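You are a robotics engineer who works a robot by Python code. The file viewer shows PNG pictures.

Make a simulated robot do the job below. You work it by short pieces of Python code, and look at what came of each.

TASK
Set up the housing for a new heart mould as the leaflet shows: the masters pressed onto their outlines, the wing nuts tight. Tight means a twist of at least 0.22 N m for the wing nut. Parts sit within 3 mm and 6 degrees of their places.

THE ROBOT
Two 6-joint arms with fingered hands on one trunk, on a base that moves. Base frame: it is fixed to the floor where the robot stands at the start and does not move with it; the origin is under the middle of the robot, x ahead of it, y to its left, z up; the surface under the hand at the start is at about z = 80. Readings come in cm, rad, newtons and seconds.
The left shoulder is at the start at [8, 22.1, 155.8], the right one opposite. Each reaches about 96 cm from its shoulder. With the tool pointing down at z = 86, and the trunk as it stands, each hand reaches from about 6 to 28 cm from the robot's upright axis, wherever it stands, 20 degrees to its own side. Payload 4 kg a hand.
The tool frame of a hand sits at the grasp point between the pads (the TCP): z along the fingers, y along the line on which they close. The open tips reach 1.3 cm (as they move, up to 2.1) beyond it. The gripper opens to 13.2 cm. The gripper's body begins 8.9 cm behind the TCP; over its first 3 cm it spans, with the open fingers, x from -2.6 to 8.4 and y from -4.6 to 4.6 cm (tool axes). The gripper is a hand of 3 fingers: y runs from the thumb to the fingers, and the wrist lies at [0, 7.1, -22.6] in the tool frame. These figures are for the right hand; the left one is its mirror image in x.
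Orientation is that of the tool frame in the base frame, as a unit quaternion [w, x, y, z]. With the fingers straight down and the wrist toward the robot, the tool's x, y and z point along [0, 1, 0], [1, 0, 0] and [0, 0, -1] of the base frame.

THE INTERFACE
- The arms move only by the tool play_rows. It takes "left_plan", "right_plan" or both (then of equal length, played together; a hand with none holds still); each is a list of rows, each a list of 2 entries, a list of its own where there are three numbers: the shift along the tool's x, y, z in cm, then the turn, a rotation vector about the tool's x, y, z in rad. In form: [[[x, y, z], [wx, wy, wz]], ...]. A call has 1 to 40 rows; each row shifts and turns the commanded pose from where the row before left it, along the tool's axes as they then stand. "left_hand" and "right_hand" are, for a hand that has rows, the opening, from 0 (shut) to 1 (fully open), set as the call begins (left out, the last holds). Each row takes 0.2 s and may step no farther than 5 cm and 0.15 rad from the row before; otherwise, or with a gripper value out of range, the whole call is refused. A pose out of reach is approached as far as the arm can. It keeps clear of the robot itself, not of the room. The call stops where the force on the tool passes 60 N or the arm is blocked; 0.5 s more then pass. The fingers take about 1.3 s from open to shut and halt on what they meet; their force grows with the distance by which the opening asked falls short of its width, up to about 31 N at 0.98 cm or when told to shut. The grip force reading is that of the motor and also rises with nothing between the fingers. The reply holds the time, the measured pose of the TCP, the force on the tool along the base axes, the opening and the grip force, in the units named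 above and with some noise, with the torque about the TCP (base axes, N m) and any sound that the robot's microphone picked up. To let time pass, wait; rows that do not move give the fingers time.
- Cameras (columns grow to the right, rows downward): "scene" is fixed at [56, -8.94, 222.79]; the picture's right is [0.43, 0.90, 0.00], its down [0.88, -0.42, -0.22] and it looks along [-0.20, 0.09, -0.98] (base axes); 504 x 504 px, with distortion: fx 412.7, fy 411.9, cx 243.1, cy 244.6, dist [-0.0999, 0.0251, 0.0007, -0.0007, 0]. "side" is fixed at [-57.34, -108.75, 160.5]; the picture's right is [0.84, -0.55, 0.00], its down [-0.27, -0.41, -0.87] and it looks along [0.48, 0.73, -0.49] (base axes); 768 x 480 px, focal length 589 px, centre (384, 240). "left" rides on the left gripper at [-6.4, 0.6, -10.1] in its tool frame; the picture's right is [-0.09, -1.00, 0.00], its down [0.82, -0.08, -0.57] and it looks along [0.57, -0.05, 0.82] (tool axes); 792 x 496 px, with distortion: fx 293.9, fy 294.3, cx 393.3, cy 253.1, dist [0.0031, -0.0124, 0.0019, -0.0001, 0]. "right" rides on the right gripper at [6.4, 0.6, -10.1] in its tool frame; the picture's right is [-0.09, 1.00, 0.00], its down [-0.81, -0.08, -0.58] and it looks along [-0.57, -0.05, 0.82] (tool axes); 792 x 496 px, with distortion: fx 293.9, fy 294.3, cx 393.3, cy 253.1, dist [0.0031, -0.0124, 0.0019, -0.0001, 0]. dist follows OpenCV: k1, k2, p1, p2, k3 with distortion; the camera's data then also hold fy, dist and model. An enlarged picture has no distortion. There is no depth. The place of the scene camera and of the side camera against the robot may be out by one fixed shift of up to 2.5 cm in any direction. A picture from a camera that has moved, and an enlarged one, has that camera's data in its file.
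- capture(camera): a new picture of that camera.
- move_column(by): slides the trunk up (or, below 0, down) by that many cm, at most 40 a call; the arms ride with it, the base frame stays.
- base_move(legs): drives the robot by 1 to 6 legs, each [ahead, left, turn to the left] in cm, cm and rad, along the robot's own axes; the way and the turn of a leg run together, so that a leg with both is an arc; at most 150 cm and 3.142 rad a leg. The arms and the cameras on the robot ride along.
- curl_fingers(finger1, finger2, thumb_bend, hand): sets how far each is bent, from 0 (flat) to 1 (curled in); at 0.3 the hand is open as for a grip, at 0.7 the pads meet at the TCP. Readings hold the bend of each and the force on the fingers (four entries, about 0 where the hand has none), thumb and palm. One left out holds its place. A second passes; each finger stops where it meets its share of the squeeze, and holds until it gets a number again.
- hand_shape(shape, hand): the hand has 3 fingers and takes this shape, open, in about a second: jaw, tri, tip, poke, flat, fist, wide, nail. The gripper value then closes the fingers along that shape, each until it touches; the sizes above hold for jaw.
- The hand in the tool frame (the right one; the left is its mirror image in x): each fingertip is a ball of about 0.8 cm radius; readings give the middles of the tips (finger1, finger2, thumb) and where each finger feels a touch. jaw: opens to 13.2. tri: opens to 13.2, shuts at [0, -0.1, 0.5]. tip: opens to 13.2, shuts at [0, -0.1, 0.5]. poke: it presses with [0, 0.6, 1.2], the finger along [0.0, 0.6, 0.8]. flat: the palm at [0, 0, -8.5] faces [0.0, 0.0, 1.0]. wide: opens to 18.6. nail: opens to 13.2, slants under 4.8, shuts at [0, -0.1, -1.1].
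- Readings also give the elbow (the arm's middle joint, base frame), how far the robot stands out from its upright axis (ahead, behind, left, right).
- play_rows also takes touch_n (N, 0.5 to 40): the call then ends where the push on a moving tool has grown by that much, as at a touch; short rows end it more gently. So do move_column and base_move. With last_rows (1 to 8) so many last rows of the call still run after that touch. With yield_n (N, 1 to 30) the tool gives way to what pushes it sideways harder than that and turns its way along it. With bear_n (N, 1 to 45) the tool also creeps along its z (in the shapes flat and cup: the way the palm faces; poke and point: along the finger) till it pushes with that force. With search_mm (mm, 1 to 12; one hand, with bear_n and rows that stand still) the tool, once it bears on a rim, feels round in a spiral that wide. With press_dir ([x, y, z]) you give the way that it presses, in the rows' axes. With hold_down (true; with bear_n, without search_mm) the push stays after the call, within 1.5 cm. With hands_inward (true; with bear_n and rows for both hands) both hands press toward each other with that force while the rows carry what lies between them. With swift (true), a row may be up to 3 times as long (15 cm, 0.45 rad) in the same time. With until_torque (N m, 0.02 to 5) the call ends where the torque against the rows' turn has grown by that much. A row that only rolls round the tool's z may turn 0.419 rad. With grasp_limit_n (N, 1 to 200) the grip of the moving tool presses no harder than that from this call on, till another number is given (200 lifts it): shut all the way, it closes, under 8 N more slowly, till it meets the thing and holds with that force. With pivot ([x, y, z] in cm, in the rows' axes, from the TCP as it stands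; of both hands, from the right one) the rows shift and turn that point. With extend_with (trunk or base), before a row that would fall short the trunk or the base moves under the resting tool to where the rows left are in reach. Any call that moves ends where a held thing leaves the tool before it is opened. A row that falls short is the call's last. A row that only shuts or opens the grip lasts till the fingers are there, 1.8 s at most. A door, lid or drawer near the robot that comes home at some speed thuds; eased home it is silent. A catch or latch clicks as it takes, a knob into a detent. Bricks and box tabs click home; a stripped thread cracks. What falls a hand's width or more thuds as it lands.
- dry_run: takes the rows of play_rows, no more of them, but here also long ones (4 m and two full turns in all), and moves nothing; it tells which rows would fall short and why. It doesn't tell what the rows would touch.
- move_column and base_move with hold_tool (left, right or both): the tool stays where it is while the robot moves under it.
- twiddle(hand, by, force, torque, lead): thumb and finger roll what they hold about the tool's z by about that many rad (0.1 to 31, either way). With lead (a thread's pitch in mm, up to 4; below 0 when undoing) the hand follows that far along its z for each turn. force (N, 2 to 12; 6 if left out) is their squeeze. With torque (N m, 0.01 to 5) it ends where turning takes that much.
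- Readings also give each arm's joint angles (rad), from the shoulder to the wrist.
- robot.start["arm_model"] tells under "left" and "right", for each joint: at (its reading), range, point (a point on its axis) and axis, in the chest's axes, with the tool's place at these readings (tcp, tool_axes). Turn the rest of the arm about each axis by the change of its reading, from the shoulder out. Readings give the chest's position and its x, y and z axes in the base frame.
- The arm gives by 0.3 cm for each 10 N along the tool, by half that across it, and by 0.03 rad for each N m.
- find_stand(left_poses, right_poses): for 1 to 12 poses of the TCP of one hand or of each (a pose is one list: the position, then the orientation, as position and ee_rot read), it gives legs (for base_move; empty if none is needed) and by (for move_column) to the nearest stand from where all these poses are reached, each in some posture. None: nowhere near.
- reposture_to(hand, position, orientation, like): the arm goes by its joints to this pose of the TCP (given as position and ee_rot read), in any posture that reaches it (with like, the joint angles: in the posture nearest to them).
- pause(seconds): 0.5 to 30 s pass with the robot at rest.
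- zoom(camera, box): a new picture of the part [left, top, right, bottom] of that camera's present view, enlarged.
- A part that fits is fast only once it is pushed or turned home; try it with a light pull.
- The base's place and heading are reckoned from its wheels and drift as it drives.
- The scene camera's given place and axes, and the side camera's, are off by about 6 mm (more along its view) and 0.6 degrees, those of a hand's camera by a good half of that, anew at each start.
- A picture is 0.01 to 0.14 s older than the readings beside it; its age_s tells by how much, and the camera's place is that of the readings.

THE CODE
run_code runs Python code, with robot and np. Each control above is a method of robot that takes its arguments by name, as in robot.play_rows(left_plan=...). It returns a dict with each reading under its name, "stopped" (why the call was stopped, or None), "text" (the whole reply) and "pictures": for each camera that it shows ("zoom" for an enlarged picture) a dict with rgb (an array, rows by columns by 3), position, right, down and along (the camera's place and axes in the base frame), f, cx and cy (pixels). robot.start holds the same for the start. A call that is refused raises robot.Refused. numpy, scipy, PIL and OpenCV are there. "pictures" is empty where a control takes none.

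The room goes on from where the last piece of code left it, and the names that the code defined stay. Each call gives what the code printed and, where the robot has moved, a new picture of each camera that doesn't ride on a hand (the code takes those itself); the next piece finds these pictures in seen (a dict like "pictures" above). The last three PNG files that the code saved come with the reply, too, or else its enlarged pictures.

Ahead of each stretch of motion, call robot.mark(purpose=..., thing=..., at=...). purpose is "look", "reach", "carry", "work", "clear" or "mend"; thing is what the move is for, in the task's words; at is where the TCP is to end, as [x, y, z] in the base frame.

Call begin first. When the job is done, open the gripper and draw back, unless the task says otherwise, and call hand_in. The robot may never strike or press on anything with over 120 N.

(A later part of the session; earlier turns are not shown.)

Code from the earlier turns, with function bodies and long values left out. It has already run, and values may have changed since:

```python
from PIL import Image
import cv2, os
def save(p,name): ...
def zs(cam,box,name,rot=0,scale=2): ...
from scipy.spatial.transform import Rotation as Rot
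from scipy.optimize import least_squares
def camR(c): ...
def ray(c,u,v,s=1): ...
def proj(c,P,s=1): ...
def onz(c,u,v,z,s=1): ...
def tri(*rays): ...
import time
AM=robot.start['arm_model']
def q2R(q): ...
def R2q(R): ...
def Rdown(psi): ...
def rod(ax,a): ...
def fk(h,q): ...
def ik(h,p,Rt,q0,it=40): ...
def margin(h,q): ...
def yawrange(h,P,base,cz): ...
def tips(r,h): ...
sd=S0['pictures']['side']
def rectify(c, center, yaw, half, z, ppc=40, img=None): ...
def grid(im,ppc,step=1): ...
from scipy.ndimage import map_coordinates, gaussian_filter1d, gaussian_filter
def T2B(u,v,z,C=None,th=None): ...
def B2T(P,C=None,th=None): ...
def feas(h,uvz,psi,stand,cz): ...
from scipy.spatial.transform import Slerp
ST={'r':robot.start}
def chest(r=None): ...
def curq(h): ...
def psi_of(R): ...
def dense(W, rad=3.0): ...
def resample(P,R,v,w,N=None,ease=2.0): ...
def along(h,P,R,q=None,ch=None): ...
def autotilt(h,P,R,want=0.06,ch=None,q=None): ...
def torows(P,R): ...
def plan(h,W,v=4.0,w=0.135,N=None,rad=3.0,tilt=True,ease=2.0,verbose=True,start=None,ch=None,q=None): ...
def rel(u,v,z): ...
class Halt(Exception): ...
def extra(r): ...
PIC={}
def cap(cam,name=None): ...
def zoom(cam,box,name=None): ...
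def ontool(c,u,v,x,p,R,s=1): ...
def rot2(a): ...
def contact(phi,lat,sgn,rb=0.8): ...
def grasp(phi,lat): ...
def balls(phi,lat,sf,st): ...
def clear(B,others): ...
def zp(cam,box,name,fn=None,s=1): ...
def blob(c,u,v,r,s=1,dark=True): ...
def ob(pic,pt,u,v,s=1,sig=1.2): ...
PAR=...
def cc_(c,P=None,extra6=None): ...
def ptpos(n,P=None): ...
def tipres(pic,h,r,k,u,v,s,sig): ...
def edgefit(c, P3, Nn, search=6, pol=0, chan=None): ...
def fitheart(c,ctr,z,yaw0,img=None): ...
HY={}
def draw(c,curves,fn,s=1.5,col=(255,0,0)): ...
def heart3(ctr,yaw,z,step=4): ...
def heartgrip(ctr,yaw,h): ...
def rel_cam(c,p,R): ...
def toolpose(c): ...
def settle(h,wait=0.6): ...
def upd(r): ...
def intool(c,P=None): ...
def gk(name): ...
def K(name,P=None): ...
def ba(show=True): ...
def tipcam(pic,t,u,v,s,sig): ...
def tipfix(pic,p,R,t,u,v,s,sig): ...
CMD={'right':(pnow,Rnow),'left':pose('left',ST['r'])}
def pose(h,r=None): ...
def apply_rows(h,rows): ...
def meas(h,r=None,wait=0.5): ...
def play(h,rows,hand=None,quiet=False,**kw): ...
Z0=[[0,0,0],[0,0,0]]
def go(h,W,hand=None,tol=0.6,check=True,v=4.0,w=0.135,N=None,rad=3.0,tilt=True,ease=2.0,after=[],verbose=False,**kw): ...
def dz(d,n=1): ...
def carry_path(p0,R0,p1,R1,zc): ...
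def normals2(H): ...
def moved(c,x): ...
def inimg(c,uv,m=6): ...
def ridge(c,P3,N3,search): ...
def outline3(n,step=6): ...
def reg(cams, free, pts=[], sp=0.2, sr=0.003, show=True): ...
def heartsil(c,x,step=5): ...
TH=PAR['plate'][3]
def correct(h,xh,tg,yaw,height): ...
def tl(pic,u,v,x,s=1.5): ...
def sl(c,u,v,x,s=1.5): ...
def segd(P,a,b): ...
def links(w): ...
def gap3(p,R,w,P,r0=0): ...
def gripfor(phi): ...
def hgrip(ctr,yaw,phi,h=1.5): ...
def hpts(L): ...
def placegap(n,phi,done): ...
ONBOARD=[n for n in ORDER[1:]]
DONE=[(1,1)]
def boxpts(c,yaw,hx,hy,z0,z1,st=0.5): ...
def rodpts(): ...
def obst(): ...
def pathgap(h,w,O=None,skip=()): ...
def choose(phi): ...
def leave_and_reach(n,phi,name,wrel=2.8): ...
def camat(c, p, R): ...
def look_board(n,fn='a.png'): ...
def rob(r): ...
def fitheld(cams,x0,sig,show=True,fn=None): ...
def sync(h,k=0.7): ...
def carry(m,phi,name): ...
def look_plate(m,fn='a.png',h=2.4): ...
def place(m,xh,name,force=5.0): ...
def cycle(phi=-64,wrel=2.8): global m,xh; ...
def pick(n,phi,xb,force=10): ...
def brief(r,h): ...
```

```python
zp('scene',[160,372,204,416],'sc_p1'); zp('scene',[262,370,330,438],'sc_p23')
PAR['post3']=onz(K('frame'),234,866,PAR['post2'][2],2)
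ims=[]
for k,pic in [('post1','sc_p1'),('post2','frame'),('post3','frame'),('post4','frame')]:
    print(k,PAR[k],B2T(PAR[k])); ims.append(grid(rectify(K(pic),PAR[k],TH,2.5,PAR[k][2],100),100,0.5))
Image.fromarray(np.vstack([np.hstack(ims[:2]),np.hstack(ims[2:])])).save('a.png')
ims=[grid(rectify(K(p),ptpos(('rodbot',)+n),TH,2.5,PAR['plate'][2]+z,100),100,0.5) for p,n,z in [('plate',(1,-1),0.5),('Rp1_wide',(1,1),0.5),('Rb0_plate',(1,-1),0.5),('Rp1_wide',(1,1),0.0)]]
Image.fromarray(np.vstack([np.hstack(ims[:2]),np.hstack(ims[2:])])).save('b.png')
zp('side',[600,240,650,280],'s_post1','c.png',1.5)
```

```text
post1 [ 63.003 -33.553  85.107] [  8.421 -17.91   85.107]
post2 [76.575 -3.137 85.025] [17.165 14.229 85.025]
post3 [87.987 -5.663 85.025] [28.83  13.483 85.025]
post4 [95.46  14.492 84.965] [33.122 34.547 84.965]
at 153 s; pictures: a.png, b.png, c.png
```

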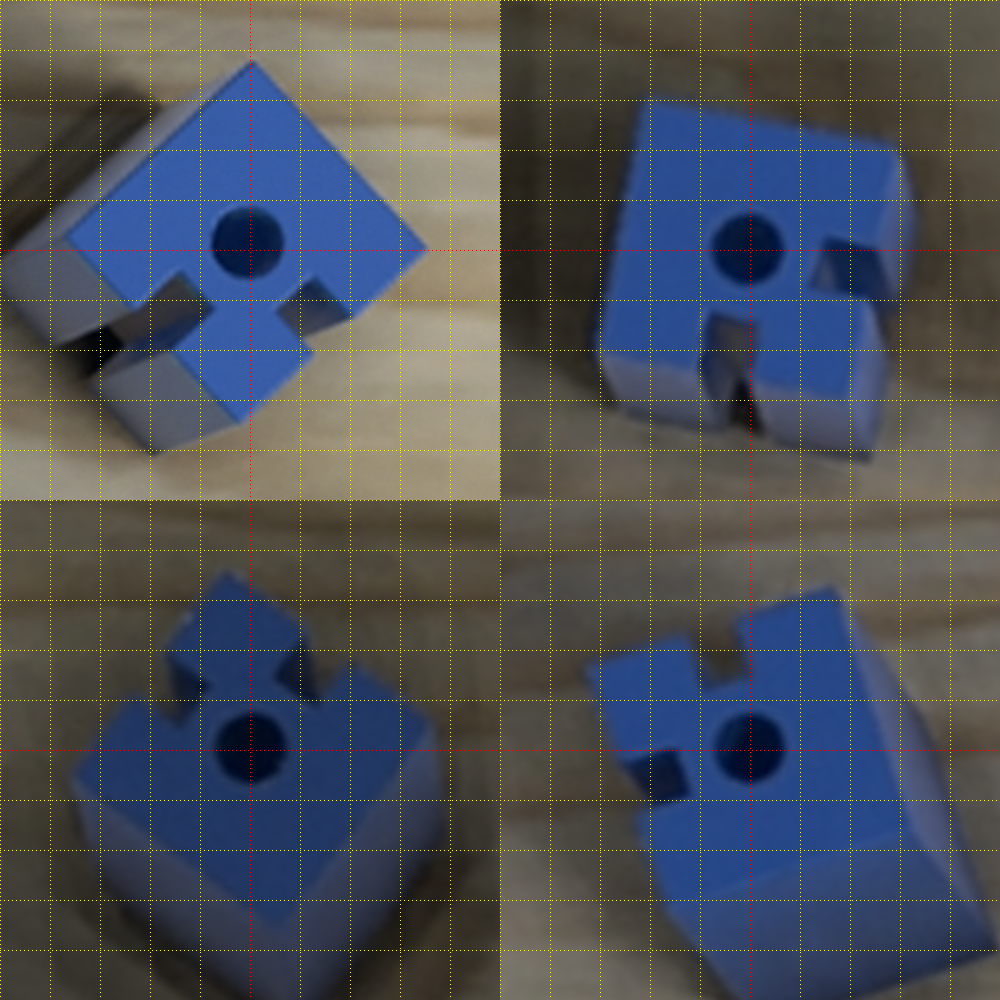

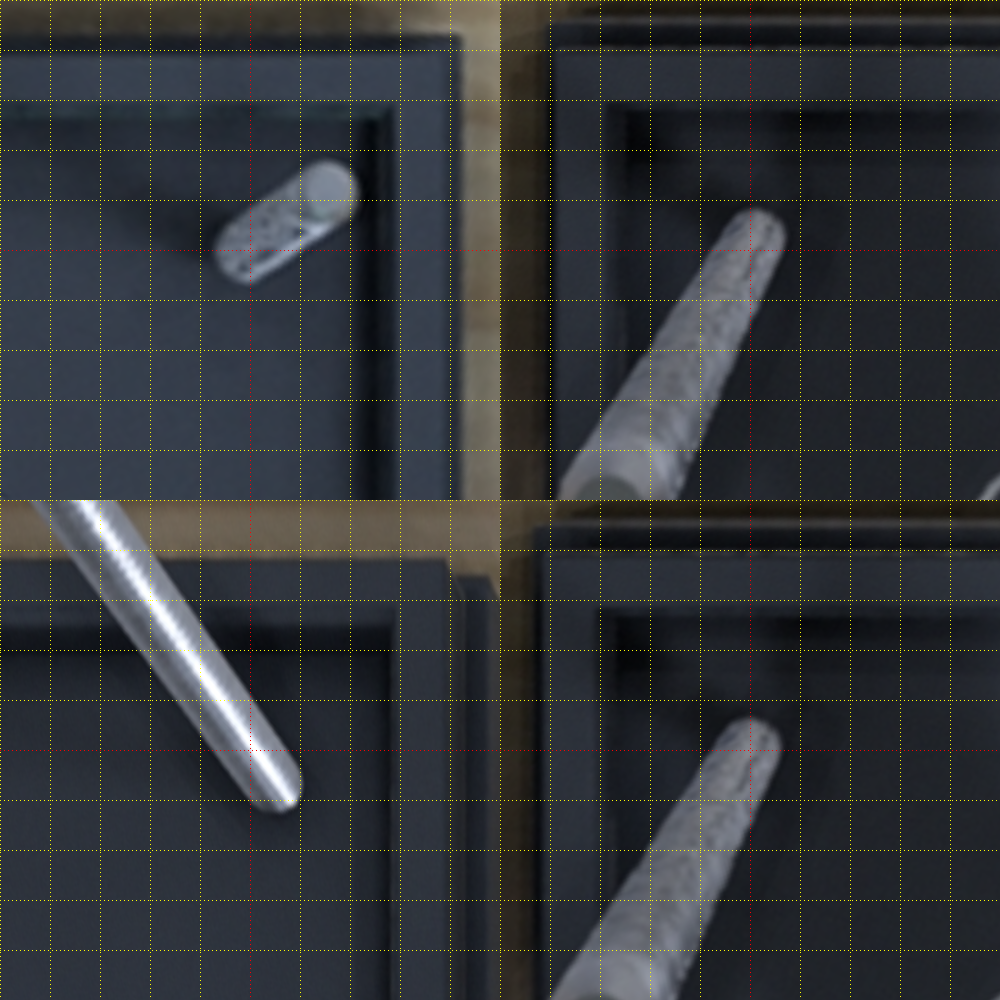

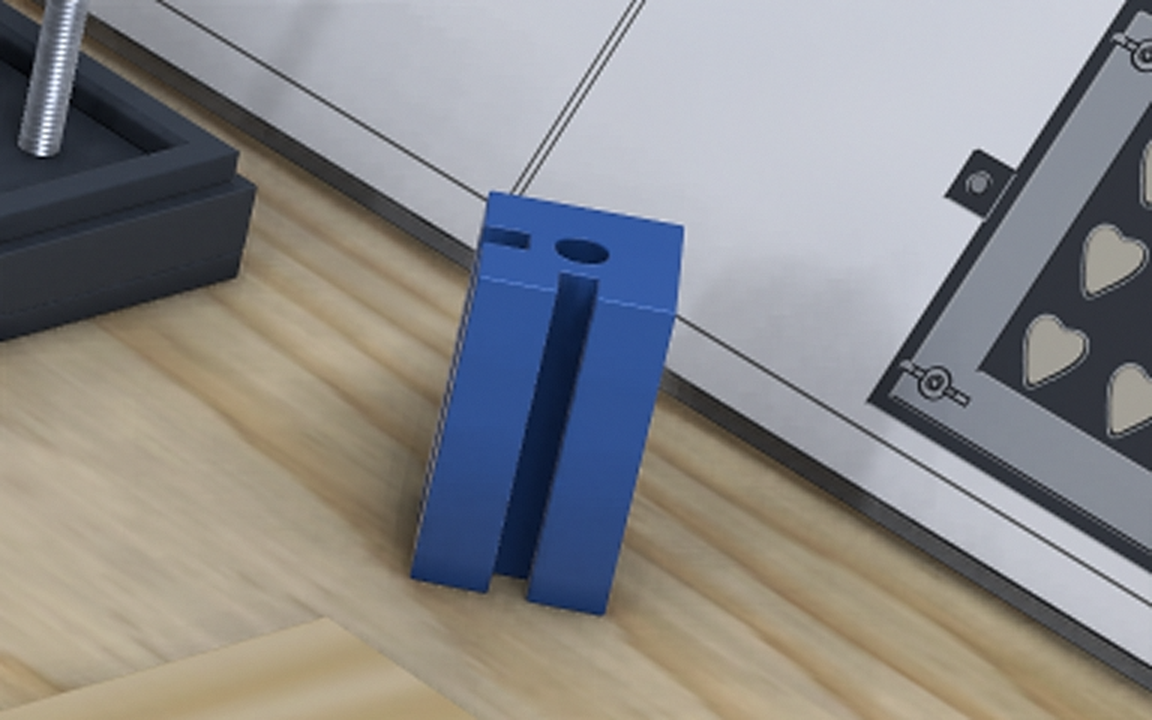

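```python
zp('side',[590,115,670,165],'s_lt','a.png',1.0); zp('scene',[262,420,322,480],'sc_lt','b.png',1.0)
zp('scene',[340,320,470,450],'sc_corner'); zp('side',[440,250,560,325],'s_corner')
Image.fromarray(np.hstack([PIC['sc_corner']['rgb'][:480],PIC['s_corner']['rgb']])).save('c.png')
```

```text
at 153 s; pictures: a.png, b.png, c.png
```

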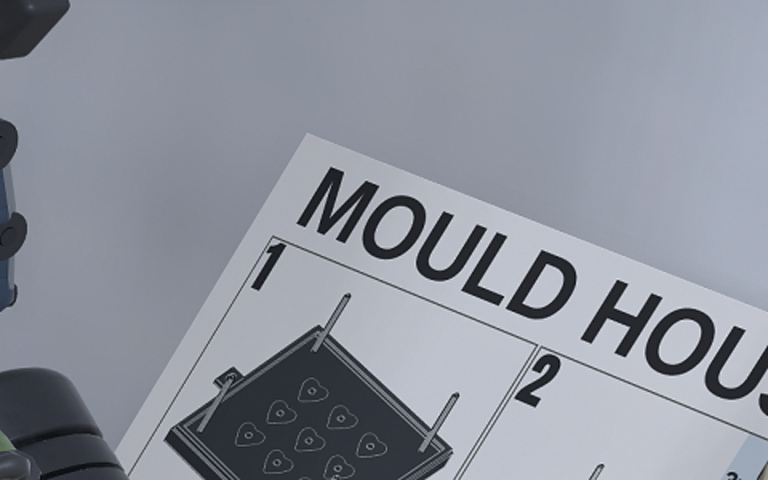

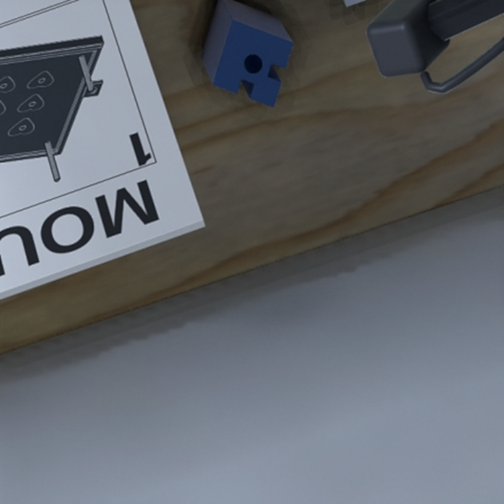

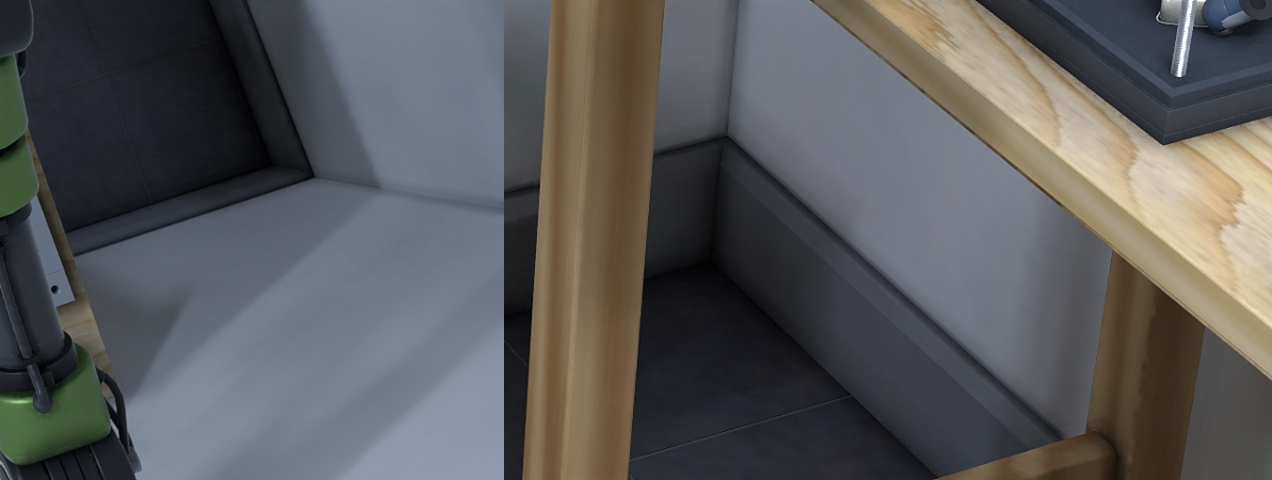

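```python
P,e=tri(ray(K('s_lt'),307,133),ray(K('sc_lt'),203,223)); LT=B2T(P); print('leaflet top-left',LT,e)
P,e=tri(ray(K('sc_corner'),314,178),ray(K('s_corner'),728-504,137)); print('room corner',B2T(P),e)
print('wall base',B2T(onz(K('sc_corner'),78,254,P[2])))
LB=B2T(onz(K('s_plate'),688,237,80.0,1.5)); print('leaflet bottom-left',LB)
print('table back',B2T(onz(K('sc_lt'),200,289,79.85)))
POSTY={'post1':177.95+TH,'post2':-147.1+TH,'post3':8.0+TH,'post4':62.6+TH}
cp,cR=chest()
def feasB(h,p,R,cz):
    c=np.r_[cp[:2],cz]; pp=cR.T@(np.array(p)-c); RR=cR.T@R; sh=np.array(AM[h]['point'][1]); w=pp+RR@[0,7.1,-22.6]
    hd=np.degrees(np.arctan2(w[1]-sh[1],w[0]-sh[0])); rel=(psi_of(RR)-hd+180)%360-180
    q=np.array([np.radians(hd)*(1 if h=='left' else -1),0.6,1.0,0,-1.8,0])
    for d in np.linspace(0,rel,max(2,int(abs(rel)/25)+1)):
        Rd=Rdown(hd+d); q,e=ik(h,w-Rd@[0,7.1,-22.6],Rd,q)
    q,e=ik(h,pp,RR,q); mg=margin(h,q)
    return f'rel{rel:.0f}:{mg.min():.2f}/j{mg.argmin()}/e{q[2]:.2f}' if e<0.1 else f'rel{rel:.0f}:far'
print('post1',[feasB('right',np.r_[PAR['post1'][:2],z],Rdown(-47+TH),158.4) for z in(83.7,88,92)],[feasB('right',T2B(8.2,-8.2,z),Rdown(-90+TH),158.4) for z in (85.5,94)])
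for cz in (150,145,141,138):
    print('cz',cz)
    for k,ps,n,ps2 in [('post2',77.9,(1,1),90),('post3',143,(-1,1),90),('post4',107.6,(-1,-1),90),('post4',-72.4,(-1,1),-180),('post3',53,(-1,-1),90)]:
        print('  ',k,[feasB('left',np.r_[PAR[k][:2],z],Rdown(ps+TH),cz) for z in(83.7,92)],[feasB('left',T2B(8.2*n[0],8.2*n[1],z),Rdown(ps2+TH),cz) for z in (85.5,94)])
```

```text
leaflet top-left [ 28.133   9.355 106.495] 0.05039601410744146
room corner [39.041 90.009  9.673] 0.020494962586922273
wall base [38.862 55.002  9.673]
leaflet bottom-left [13.841  9.796 80.   ]
table back [37.637  8.849 79.85 ]
post1 ['rel-42:0.28/j4/e0.99', 'rel-42:0.14/j4/e1.21', 'rel-42:0.02/j4/e1.37'] ['rel-97:0.72/j4/e1.27', 'rel-97:0.52/j4/e1.59']
cz 150
   post2 ['rel82:0.46/j4/e1.14', 'rel82:0.26/j4/e1.43'] ['rel104:0.61/j4/e1.55', 'rel104:0.42/j4/e1.80']
   post3 ['rel150:0.63/j5/e0.87', 'rel150:0.48/j5/e1.22'] ['rel114:0.65/j2/e1.91', 'rel114:0.40/j2/e2.17']
   post4 ['rel92:far', 'rel92:0.46/j2/e0.49'] ['rel141:0.67/j5/e1.69', 'rel141:0.55/j5/e1.94']
   post4 ['rel-75:far', 'rel-75:far'] ['rel-129:0.63/j2/e1.94', 'rel-129:0.37/j2/e2.19']
   post3 ['rel58:far', 'rel58:0.31/j4/e0.49'] ['rel141:0.67/j5/e1.69', 'rel141:0.55/j5/e1.94']
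cz 145
   post2 ['rel82:0.34/j4/e1.32', 'rel82:0.16/j4/e1.56'] ['rel104:0.49/j4/e1.70', 'rel104:0.30/j4/e1.92']
   post3 ['rel150:0.53/j5/e1.10', 'rel150:0.42/j5/e1.36'] ['rel114:0.50/j2/e2.07', 'rel114:0.26/j2/e2.30']
   post4 ['rel92:far', 'rel92:0.49/j4/e0.80'] ['rel141:0.60/j5/e1.84', 'rel141:0.49/j5/e2.06']
   post4 ['rel-75:far', 'rel-75:0.38/j4/e0.58'] ['rel-129:0.47/j2/e2.09', 'rel-129:0.24/j2/e2.33']
   post3 ['rel58:far', 'rel58:0.12/j4/e0.79'] ['rel141:0.60/j5/e1.84', 'rel141:0.49/j5/e2.06']
cz 141
   post2 ['rel82:0.25/j4/e1.45', 'rel82:0.07/j4/e1.65'] ['rel104:0.40/j4/e1.81', 'rel104:0.21/j4/e2.00']
   post3 ['rel150:0.47/j5/e1.24', 'rel150:0.38/j5/e1.46'] ['rel114:0.38/j2/e2.18', 'rel114:0.17/j2/e2.40']
   post4 ['rel92:0.52/j2/e0.56', 'rel92:0.39/j4/e0.94'] ['rel141:0.55/j5/e1.95', 'rel141:0.42/j2/e2.15']
   post4 ['rel-75:far', 'rel-75:0.26/j4/e0.77'] ['rel-129:0.36/j2/e2.21', 'rel-129:0.14/j2/e2.43']
   post3 ['rel58:0.27/j4/e0.55', 'rel58:0.02/j4/e0.94'] ['rel141:0.55/j5/e1.95', 'rel141:0.42/j2/e2.15']
cz 138
   post2 ['rel82:0.18/j4/e1.53', 'rel82:0.02/j4/e1.71'] ['rel104:0.34/j4/e1.88', 'rel104:0.14/j4/e2.05']
   post3 ['rel150:0.43/j5/e1.33', 'rel150:0.35/j5/e1.52'] ['rel114:0.30/j2/e2.26', 'rel114:0.10/j2/e2.47']
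   post4 ['rel92:0.52/j4/e0.74', 'rel92:0.32/j4/e1.02'] ['rel141:0.51/j5/e2.03', 'rel141:0.36/j2/e2.20']
   post4 ['rel-75:0.44/j4/e0.48', 'rel-75:0.19/j4/e0.87'] ['rel-129:0.28/j2/e2.29', 'rel-129:0.07/j2/e2.50']
   post3 ['rel58:0.16/j4/e0.73', 'rel58:-0.05/j4/e1.02'] ['rel141:0.51/j5/e2.03', 'rel141:0.36/j2/e2.20']
at 153 s; pictures: none, as the robot has not moved
```

```python
def body(h,w):
    s=1 if h=='right' else -1
    L=[seg for f in links(min(w,6)) for seg in f] if w<=6 else [seg for x in(1.2,-1.2) for seg in[(np.array([x,7.4,.5]),np.array([x,6.8,-4]),1.0),(np.array([x,6.8,-4]),np.array([x,2.8,-8.3]),1.1)]]+[(np.array([0,-7.5,.4]),np.array([0,-2.6,-8.5]),1.4)]
    A=np.array
    L+=[(A([0,-1.3,-11.6]),A([0,1.3,-11.6]),3.3),(A([-s*3.2,0,-10.8]),A([-s*3.2,0,-13.2]),1.8),(A([s*3,.6,-12]),A([s*6.8,.6,-11.2]),2.0),(A([0,1,-15]),A([0,7.1,-22.6]),4.0),(A([0,7.1,-22.6]),A([0,7.1,-22.61]),7.0)]
    return L
def leafpts():
    return np.array([T2B(LB[0]+t*(LT[0]-LB[0])+d,v,80+t*26.5) for t in np.linspace(0,1,45) for v in np.r_[9.8,9,8,np.arange(7,-33,-1.5)] for d in(0,)]+[T2B(u,9.8,80.3) for u in np.arange(14,30,.7)])
LEAF=leafpts(); WALL=np.array([T2B(38.8,v,z) for v in np.arange(-10,60,1.) for z in np.arange(80,125,1.)])
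POSTPOS={k:(PAR[k].copy(),POSTY[k]) for k in POSTY}
FR={'c':PAR['frame'][:3].copy(),'yaw':PAR['frame'][3]}
RACK=T2B(-4.75,30.4,0); WALLSIN=[0,1,2,3]; WALLSON=[]
def framepts(c,yaw):
    g=np.array([(a,b) for a in np.arange(-9.5,9.6,0.95) for b in np.arange(-9.5,9.6,0.95) if max(abs(a),abs(b))>6.6]); return np.c_[g@rot2(yaw).T+c[:2],np.full(len(g),c[2])]
def obst(skip=()):
    O={'rods':rodpts(),'hearts':hpts([(ptpos(('hole',)+m),TH) for m in DONE])[::3],'leaf':LEAF,'wall':WALL,'frame':framepts(FR['c'],FR['yaw'])}
    for k,(c,y) in POSTPOS.items(): O[k]=boxpts(c,y+45,1.28,1.28,c[2]-5.1,c[2],0.64)
    if WALLSIN: O['rack']=np.vstack([boxpts(T2B(-4.75,25.6+3.2*i,0),TH,7.4,0.15,81,85.5,0.8) for i in WALLSIN])
    if WALLSON: O['walls']=np.vstack([boxpts(T2B(8.2*a,8.2*b,0),TH+(90 if a else 0),7.4,0.15,82,86.7,0.8) for a,b in WALLSON])
    return {k:v for k,v in O.items() if k not in skip}
def posegap(h,p,R,w,O,held=[],q=None):
    out={}; B=body(h,w)+held
    for k,Q in O.items():
        Q=Q[np.linalg.norm(Q-p,axis=1)<42]
        if not len(Q): out[k]=99; continue
        Qt=(Q-p)@R; out[k]=min((segd(Qt,a,b)-r).min() for a,b,r in B)
    return out
def pathgap(h,w,O=None,held=[],sub=3):
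    P,R,_=ST['path_'+h]; O=O or obst(); t=np.linspace(0,len(P)-1,(len(P)-1)*sub+1); Pi=np.c_[[np.interp(t,np.arange(len(P)),P[:,j]) for j in range(3)]].T; Ri=Slerp(np.arange(len(P)),R)(t).as_matrix()
    G=[posegap(h,p,r,w,O,held) for p,r in zip(Pi,Ri)]
    return {k:(round(float(min(g[k] for g in G)),2),round(float(t[np.argmin([g[k] for g in G])]),1)) for k in O if min(g[k] for g in G)<4}
def lean(R,toward,deg):
    # lean the top of the hand toward a table direction
    a=np.radians(toward+TH); d=np.array([np.cos(a),np.sin(a),0]); return Rot.from_rotvec(np.cross([0,0,1.],d)*np.radians(deg)).as_matrix()@R
def RT(psi): return Rdown(psi+TH)
# wire models: points, tangents, two face normals
def wire(edges,st):
    P=[];T=[];N1=[];N2=[]
    for a,b,n1,n2 in edges:
        a,b=np.array(a,float),np.array(b,float); L=np.linalg.norm(b-a); k=max(1,int(L/st))
        for t in (np.arange(k)+0.5)/k: P.append(a+t*(b-a)); T.append((b-a)/L); N1.append(n1); N2.append(n2)
    return [np.array(x,float) for x in(P,T,N1,N2)]
def circle(c,r,n,k=16):
    a=np.linspace(0,2*np.pi,k+1); return [((c[0]+r*np.cos(a[i]),c[1]+r*np.sin(a[i]),c[2]),(c[0]+r*np.cos(a[i+1]),c[1]+r*np.sin(a[i+1]),c[2]),n,n) for i in range(k)]
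def postmodel(a=1.28,H=5.15):
    # origin at the top's middle; slots face +x and +y
    U,D=(0,0,1),(0,0,-1); E=[]; s=0.26; d=a-0.58
    for z,n in((0,U),(-H,D)):
        E+=[((-a,-a,z),(a,-a,z),n,(0,-1,0)),((-a,-a,z),(-a,a,z),n,(-1,0,0))]
        for lo,hi in((-a,-s),(s,a)): E+=[((a,lo,z),(a,hi,z),n,(1,0,0)),((lo,a,z),(hi,a,z),n,(0,1,0))]
    for sx in(1,-1):
        for sy in(1,-1): E.append(((sx*a,sy*a,-0.1),(sx*a,sy*a,-H+0.1),(sx,0,0),(0,sy,0)))
        E+=[((a,sx*s,-.2),(a,sx*s,-H+.2),(1,0,0),(1,0,0)),((sx*s,a,-.2),(sx*s,a,-H+.2),(0,1,0),(0,1,0)),((a,sx*s,0),(d,sx*s,0),U,U),((sx*s,a,0),(sx*s,d,0),U,U)]
    E+=circle((0,0,0),0.365,U)
    return wire(E,0.22)
POSTM=postmodel()
def poseR(x): return Rot.from_rotvec([x[4],x[5],0]).as_matrix()@Rot.from_euler('z',x[3],degrees=True).as_matrix()
def occl(c,Pw,occ):
    # points hidden behind capsules (world frame)
    o=np.array(c['position']); hid=np.zeros(len(Pw),bool); d=Pw-o; L=np.linalg.norm(d,axis=1); u=d/L[:,None]
    for a,b,r in occ:
        for t in np.linspace(0,1,max(2,int(np.linalg.norm(b-a)/r*2.5))):
            q=a+t*(b-a)-o; s=u@q; hid|=(np.linalg.norm(q-u*s[:,None],axis=1)<r+0.03)&(s<L+0.3)&(s>0.5)
    return hid
def handocc(h,w,p=None,R=None):
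    if p is None: p,R=CMD[h]
    return [(p+R@a,p+R@b,r+0.05) for f in links(w) for a,b,r in f]
def fitwire(cams,M,x0,sig,occ=[],fn=None,show=True,srchs=(0.3,0.15,0.07),view=3.5,mid=(0,0,0),thr=5):
    x=np.array(x0,float); x0=x.copy(); sig=np.array(sig,float); P,T,N1,N2=M
    IM=[gaussian_filter(c['rgb'].astype(float),(0.8,0.8,0)) for c in cams]
    for srch in srchs:
        D=[]; R=poseR(x); Pw=P@R.T+x[:3]
        for c,rgb in zip(cams,IM):
            v=np.array(c['position'])-Pw; v/=np.linalg.norm(v,axis=1)[:,None]; f1,f2=((N1@R.T)*v).sum(1),((N2@R.T)*v).sum(1)
            uv=proj(c,Pw); vis=(np.maximum(f1,f2)>0.08)&inimg(c,uv)&~occl(c,Pw,occ)&((Pw-c['position'])@c['along']>1)
            uv=uv[vis]; tg=proj(c,Pw[vis]+0.05*T[vis]@R.T)-uv; n=np.c_[tg[:,1],-tg[:,0]]; n/=np.linalg.norm(n,axis=1)[:,None]+1e-9
            ppc=c['f']/((Pw[vis]-c['position'])@c['along']); t=np.linspace(-1,1,61)[None]*np.maximum(srch*ppc,2.5)[:,None]; S=uv[:,None]+n[:,None]*t[...,None]
            smp=lambda S:np.stack([map_coordinates(rgb[...,k],[S[...,1],S[...,0]],order=1,mode='nearest') for k in range(3)],-1)
            tt=np.c_[-n[:,1],n[:,0]][:,None]
            gr=np.linalg.norm(sum(smp(S+n[:,None]*0.9+k*tt)-smp(S-n[:,None]*0.9+k*tt) for k in(-1.5,0,1.5))/3,axis=2); i=(np.sqrt(gr)*np.exp(-np.linspace(-1,1,61)**2*0.5)).argmax(1); j=np.arange(len(uv))
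            ok=(gr[j,i]>thr)&(i>1)&(i<59); D.append((P[vis][ok],S[j,i][ok],n[ok],ppc[ok],P[vis]))
        def res(x):
            R=poseR(x); return np.concatenate([rob(((proj(c,d[0]@R.T+x[:3])-d[1])*d[2]).sum(1)/np.maximum(0.6,max(0.012,srch/6)*d[3])) for c,d in zip(cams,D) if len(d[0])]+[(x-x0)/sig*2])
        s=least_squares(res,x,x_scale=[.1,.1,.1,2,.02,.02]); x=s.x
    if show: print('wire',x.round(3),'n',[len(d[0]) for d in D],'med',np.median(np.abs(s.fun)).round(2))
    if fn:
        ims=[]; R=poseR(x); ctr=x[:3]+R@np.array(mid)
        for c,d in zip(cams,D):
            m=proj(c,ctr)[0]; hw=view*c['f']/((ctr-c['position'])@c['along']); sc=300/hw; A=np.array([[sc,0,300-sc*m[0]],[0,sc,300-sc*m[1]]]); im=cv2.warpAffine(c['rgb'],A,(600,600),flags=cv2.INTER_CUBIC)
            for u,v in proj(c,d[4]@R.T+x[:3])@A[:,:2].T+A[:,2]: cv2.circle(im,(int(round(u)),int(round(v))),1,(255,0,0),-1)
            for u,v in d[1]@A[:,:2].T+A[:,2]: cv2.circle(im,(int(round(u)),int(round(v))),1,(0,255,0),-1)
            ims.append(im)
        Image.fromarray(np.hstack(ims)).save(fn)
    return x
x=fitwire([K('sc_p1'),K('s_post1')],POSTM,np.r_[PAR['post1'],POSTY['post1']-45,0,0],[.2,.2,.2,3,.001,.001],fn='a.png',mid=(0,0,-2.5))
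POSTPOS['post1']=(x[:3],x[3]+45)
ZG=83.75
c1=POSTPOS['post1'][0]; ps=POSTPOS['post1'][1]-45
p0,R0=CMD['right']; R0=Rdown(psi_of(R0))
W=[(np.r_[p0[:2],86.5],R0,1.3),(T2B(-0.5,-9.5,87.2),RT(-25),4.0),(T2B(1,-17,88),RT(60),4.0),(np.r_[c1[:2],88.0],Rdown(ps),1.0),(np.r_[c1[:2],86.9],Rdown(ps))]
rows=plan('right',W); print(pathgap('right',3.0)); print(robot.dry_run(right_plan=rows)['text'])
```

```text
wire [ 63.076 -33.534  85.023 123.536  -0.     -0.   ] n [151, 156] med 0.54
right rows 27 tilt 7.4 margins [1.56 0.97 1.07 2.15 0.05 1.16] ikerr 0.0 maxdq 0.13
{'rods': (1.72, 6.3), 'hearts': (0.22, 0.0), 'post1': (0.91, 27.0)}
every row is in reach
right fingertips at the last pose, as now bent (base frame): [[61.3, -32.9, 86.5], [63.2, -31.4, 86.5], [64.0, -34.8, 86.6]]
at 153 s; pictures: scene, side, a.png
```

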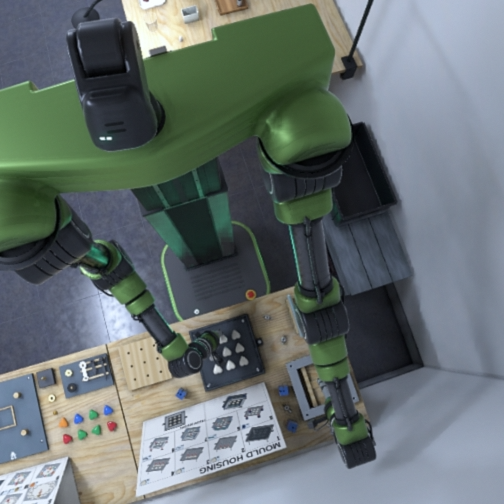

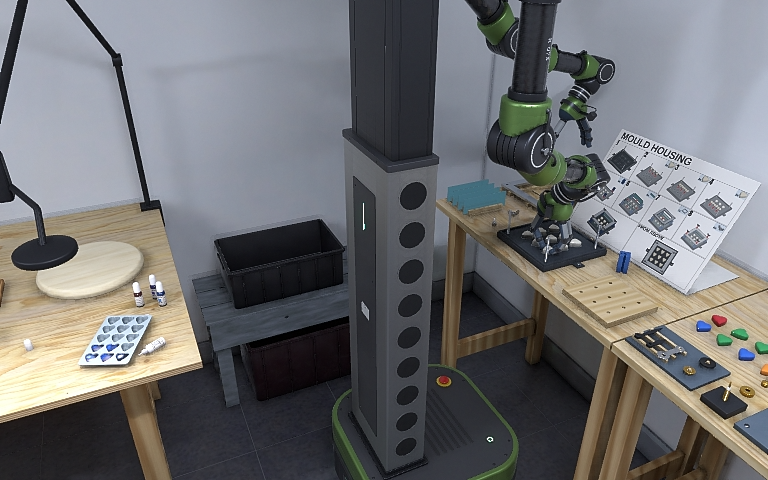

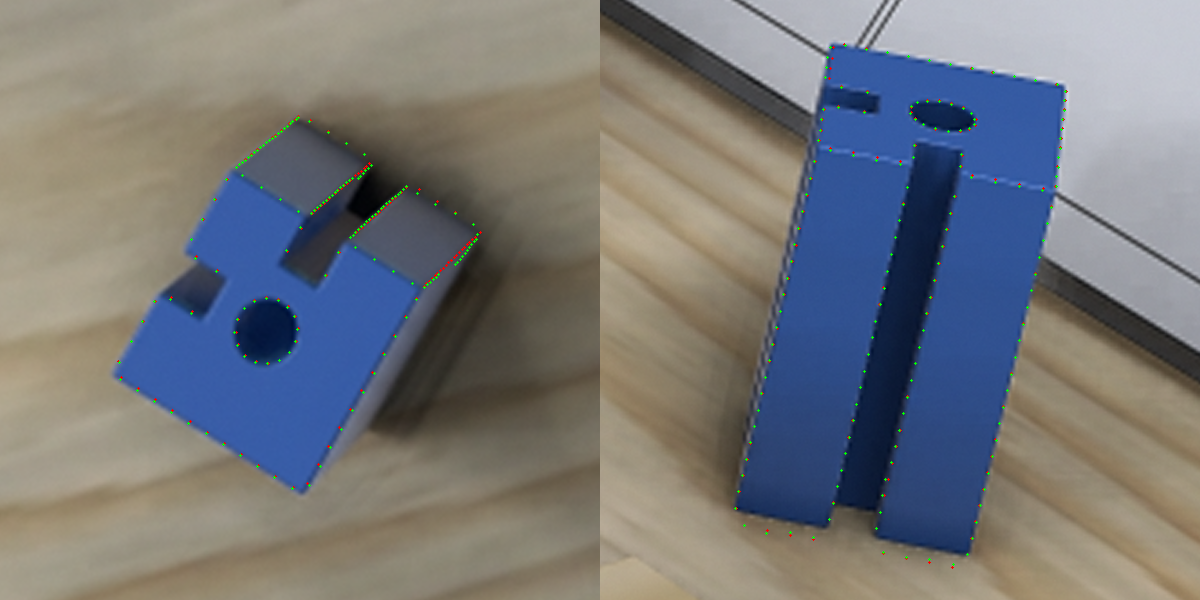

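```python
POSTM=postmodel(1.28,5.0)
def run(h,rows,hand=None,tol=0.6,**kw):
    t=robot.dry_run(**{h+'_plan':rows})['text']
    if 'every row is in reach' not in t: print(t); raise Halt('dry')
    r=play(h,rows,hand,**kw); p,R=pose(h,r)
    d=np.linalg.norm(p-CMD[h][0]); da=Rot.from_matrix(R.T@CMD[h][1]).magnitude()
    if r['stopped'] or d>tol or da>0.04: CMD[h]=meas(h,r); raise Halt(f'off {d:.2f} {da:.3f}')
    return r
robot.mark(purpose='clear',thing='ninth master',at=np.r_[p0[:2],86.5].round(1).tolist())
play('right',[Z0],hand=2.8/13.2,quiet=True)
robot.mark(purpose='reach',thing='first post',at=np.r_[c1[:2],ZG].round(1).tolist())
run('right',rows)
time.sleep(0.5); sync('right')
def look_post(h,k,w,fn='a.png'):
    c,y=POSTPOS[k]; p,R=CMD[h]; full=camat(dict(cap(h),cam=h),p,R); uv=proj(full,c-[0,0,2])[0]
    cm=camat(zp(h,[uv[0]-150,uv[1]-94,uv[0]+150,uv[1]+94],'t1'),p,R)
    x=fitwire([cm],POSTM,np.r_[c,y-45,0,0],[.3,.3,.1,3,.002,.002],occ=handocc(h,w),fn=fn,mid=(0,0,-2)); print('  vs model',x[:3]-c,round(x[3]+45-y,1)); return x
xp=look_post('right','post1',2.8)
zp('scene',[196,320,260,384],'hearts_done','b.png',2)
```

```text
t=160.2 right p=[ 63.12 -33.44  86.89] psi=123.7 zax=[ 0.004 -0.005] F=[-0.5, -0.9, 0.1] T=[-0.01, -0.02, 0.03] w=2.95 g=0.1 cz=158.39
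wire [ 63.072 -33.481  84.992 124.193   0.     -0.   ] n [152] med 0.37
  vs model [-0.004  0.053 -0.031] 0.7
at 160 s; pictures: scene, side, a.png, b.png
```

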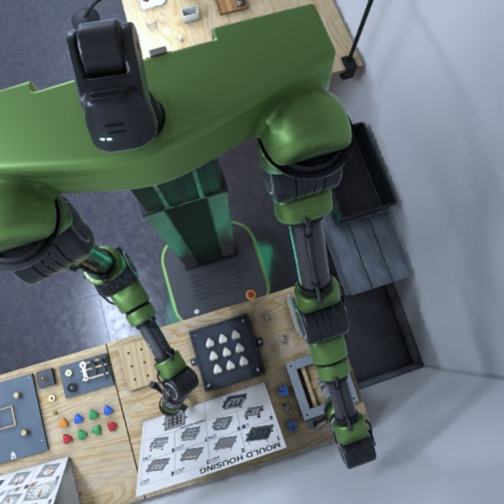

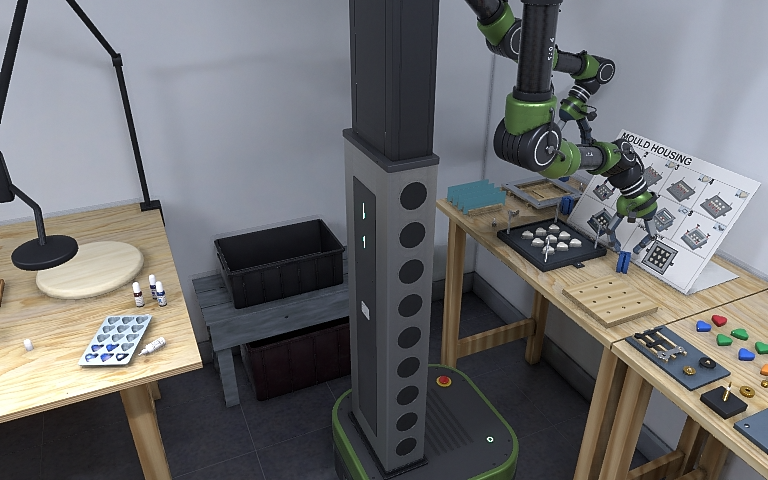

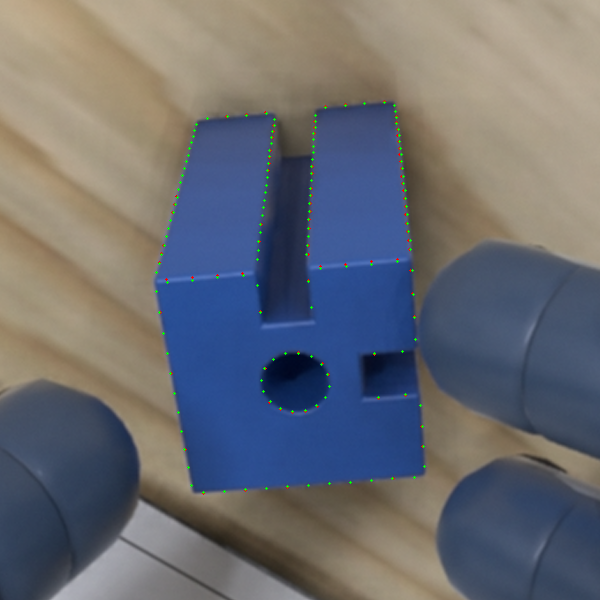

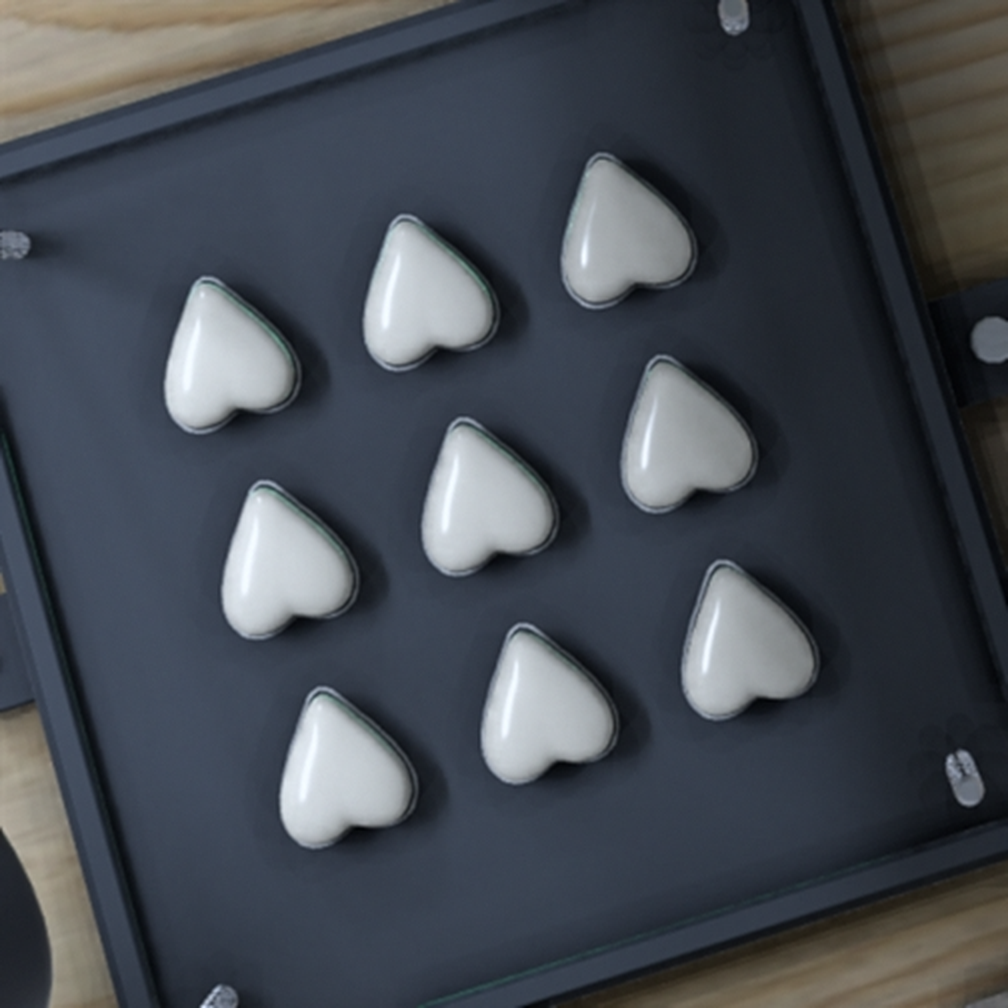

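```python
RODH=7.35
def rodtop(n): return ptpos(('rodbot',)+n)+[0,0,RODH]
def cornery(n): return np.degrees(np.arctan2(-n[1],-n[0]))+TH-45
def wrap(a): return (a+180)%360-180
def grip_post(h,xp,Rg,force=12):
    pg=xp[:3]+Rg[:,1]*0.055-[0,0,1.8]-Rg[:,2]*0.45
    go(h,[(pg,Rg)],hand=3.9/13.2,v=1.0,ease=1.5,check=False)
    r=play(h,[Z0],hand=0,grasp_limit_n=force); print('   ',r[h+'_finger forces'],r.get(h+'_touch'))
    if not 1.9<r[h+'_width']<2.9: raise Halt('grip')
    p,R=CMD[h]; HELD[h]=(R.T@(xp[:3]-p),R.T@poseR(xp))
HELD={}
def tool_for(h,c,yaw):
    t,M=HELD[h]; R=poseR([0,0,0,yaw,0,0])@M.T; return np.array(c)-R@t,R
def heldx(h,pR=None):
    t,M=HELD[h]; p,R=pR or CMD[h]; Rw=R@M; z=Rw[:,2]; ax=np.cross([0,0,1.],z); Rt=Rot.from_rotvec(ax).as_matrix(); Rz=Rt.T@Rw
    return np.r_[p+R@t,np.degrees(np.arctan2(Rz[1,0],Rz[0,0])),ax[:2]]
def postcaps(h):
    t,M=HELD[h]; return [(t+M@[a,b,-0.6],t+M@[a,b,-4.4],0.7) for a in(-.7,.7) for b in(-.7,.7)]
grip_post('right',xp,Rdown(xp[3]))
del POSTPOS['post1']; n=(1,-1)
p0,R0=CMD['right']; p1,R1=tool_for('right',rodtop(n)+[0,0,5.0+0.6],cornery(n))
W=[(p0+[0,0,3],R0,1.0),(np.r_[p0[:2]*0.8+p1[:2]*0.2,p1[2]+0.3],Rdown(psi_of(R0)-25),3.0),(p1,R1)]
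rows=plan('right',W,v=3.0); g=pathgap('right',2.4,held=postcaps('right')); print(g)
if min(v[0] for v in g.values())<0.35: raise Halt('gap')
robot.mark(purpose='carry',thing='first post',at=(p1-[0,0,RODH+0.6]).round(1).tolist())
run('right',rows); time.sleep(0.6); sync('right')
zp('right',[240,110,540,298],'t1','a.png',1.5); zp('right',[100,0,700,376],'t2','b.png',1.5)
uv=proj(cc_(dict(sd,cam='side')),rodtop(n)+[0,0,1.5])[0]; zp('side',[uv[0]-48,uv[1]-30,uv[0]+48,uv[1]+30],'t3','c.png',1.5)
```

```text
t=161.8 right p=[ 63.06 -33.37  83.69] psi=124.6 zax=[0.004 0.001] F=[0.2, -0.5, -0.4] T=[0.03, 0.0, 0.01] w=4.03 g=0.2 cz=158.39
t=163.3 right p=[ 63.07 -33.36  83.7 ] psi=124.6 zax=[0.002 0.001] F=[-0.1, 0.3, -0.2] T=[0.0, 0.01, 0.01] w=2.49 g=12.1 cz=158.35
    [4.8, 4.9, 0.1, 0.0, 9.5, 0.1] [[1.23, 1.27, 0.44], [-1.16, 1.32, 0.39], [-0.03, -1.32, 0.26]]
right rows 9 tilt 0.0 margins [1.4  1.05 0.99 2.14 0.18 1.18] ikerr 0.0 maxdq 0.15
{'rods': (0.54, 8.0), 'leaf': (3.76, 0.0)}
t=165.7 right p=[ 64.21 -23.92  93.35] psi=81.2 zax=[-0.002 -0.002] F=[-0.3, 0.5, -0.7] T=[0.01, -0.01, 0.0] w=2.48 g=11.7 cz=158.36
at 166 s; pictures: scene, side, a.png, b.png, c.png
```

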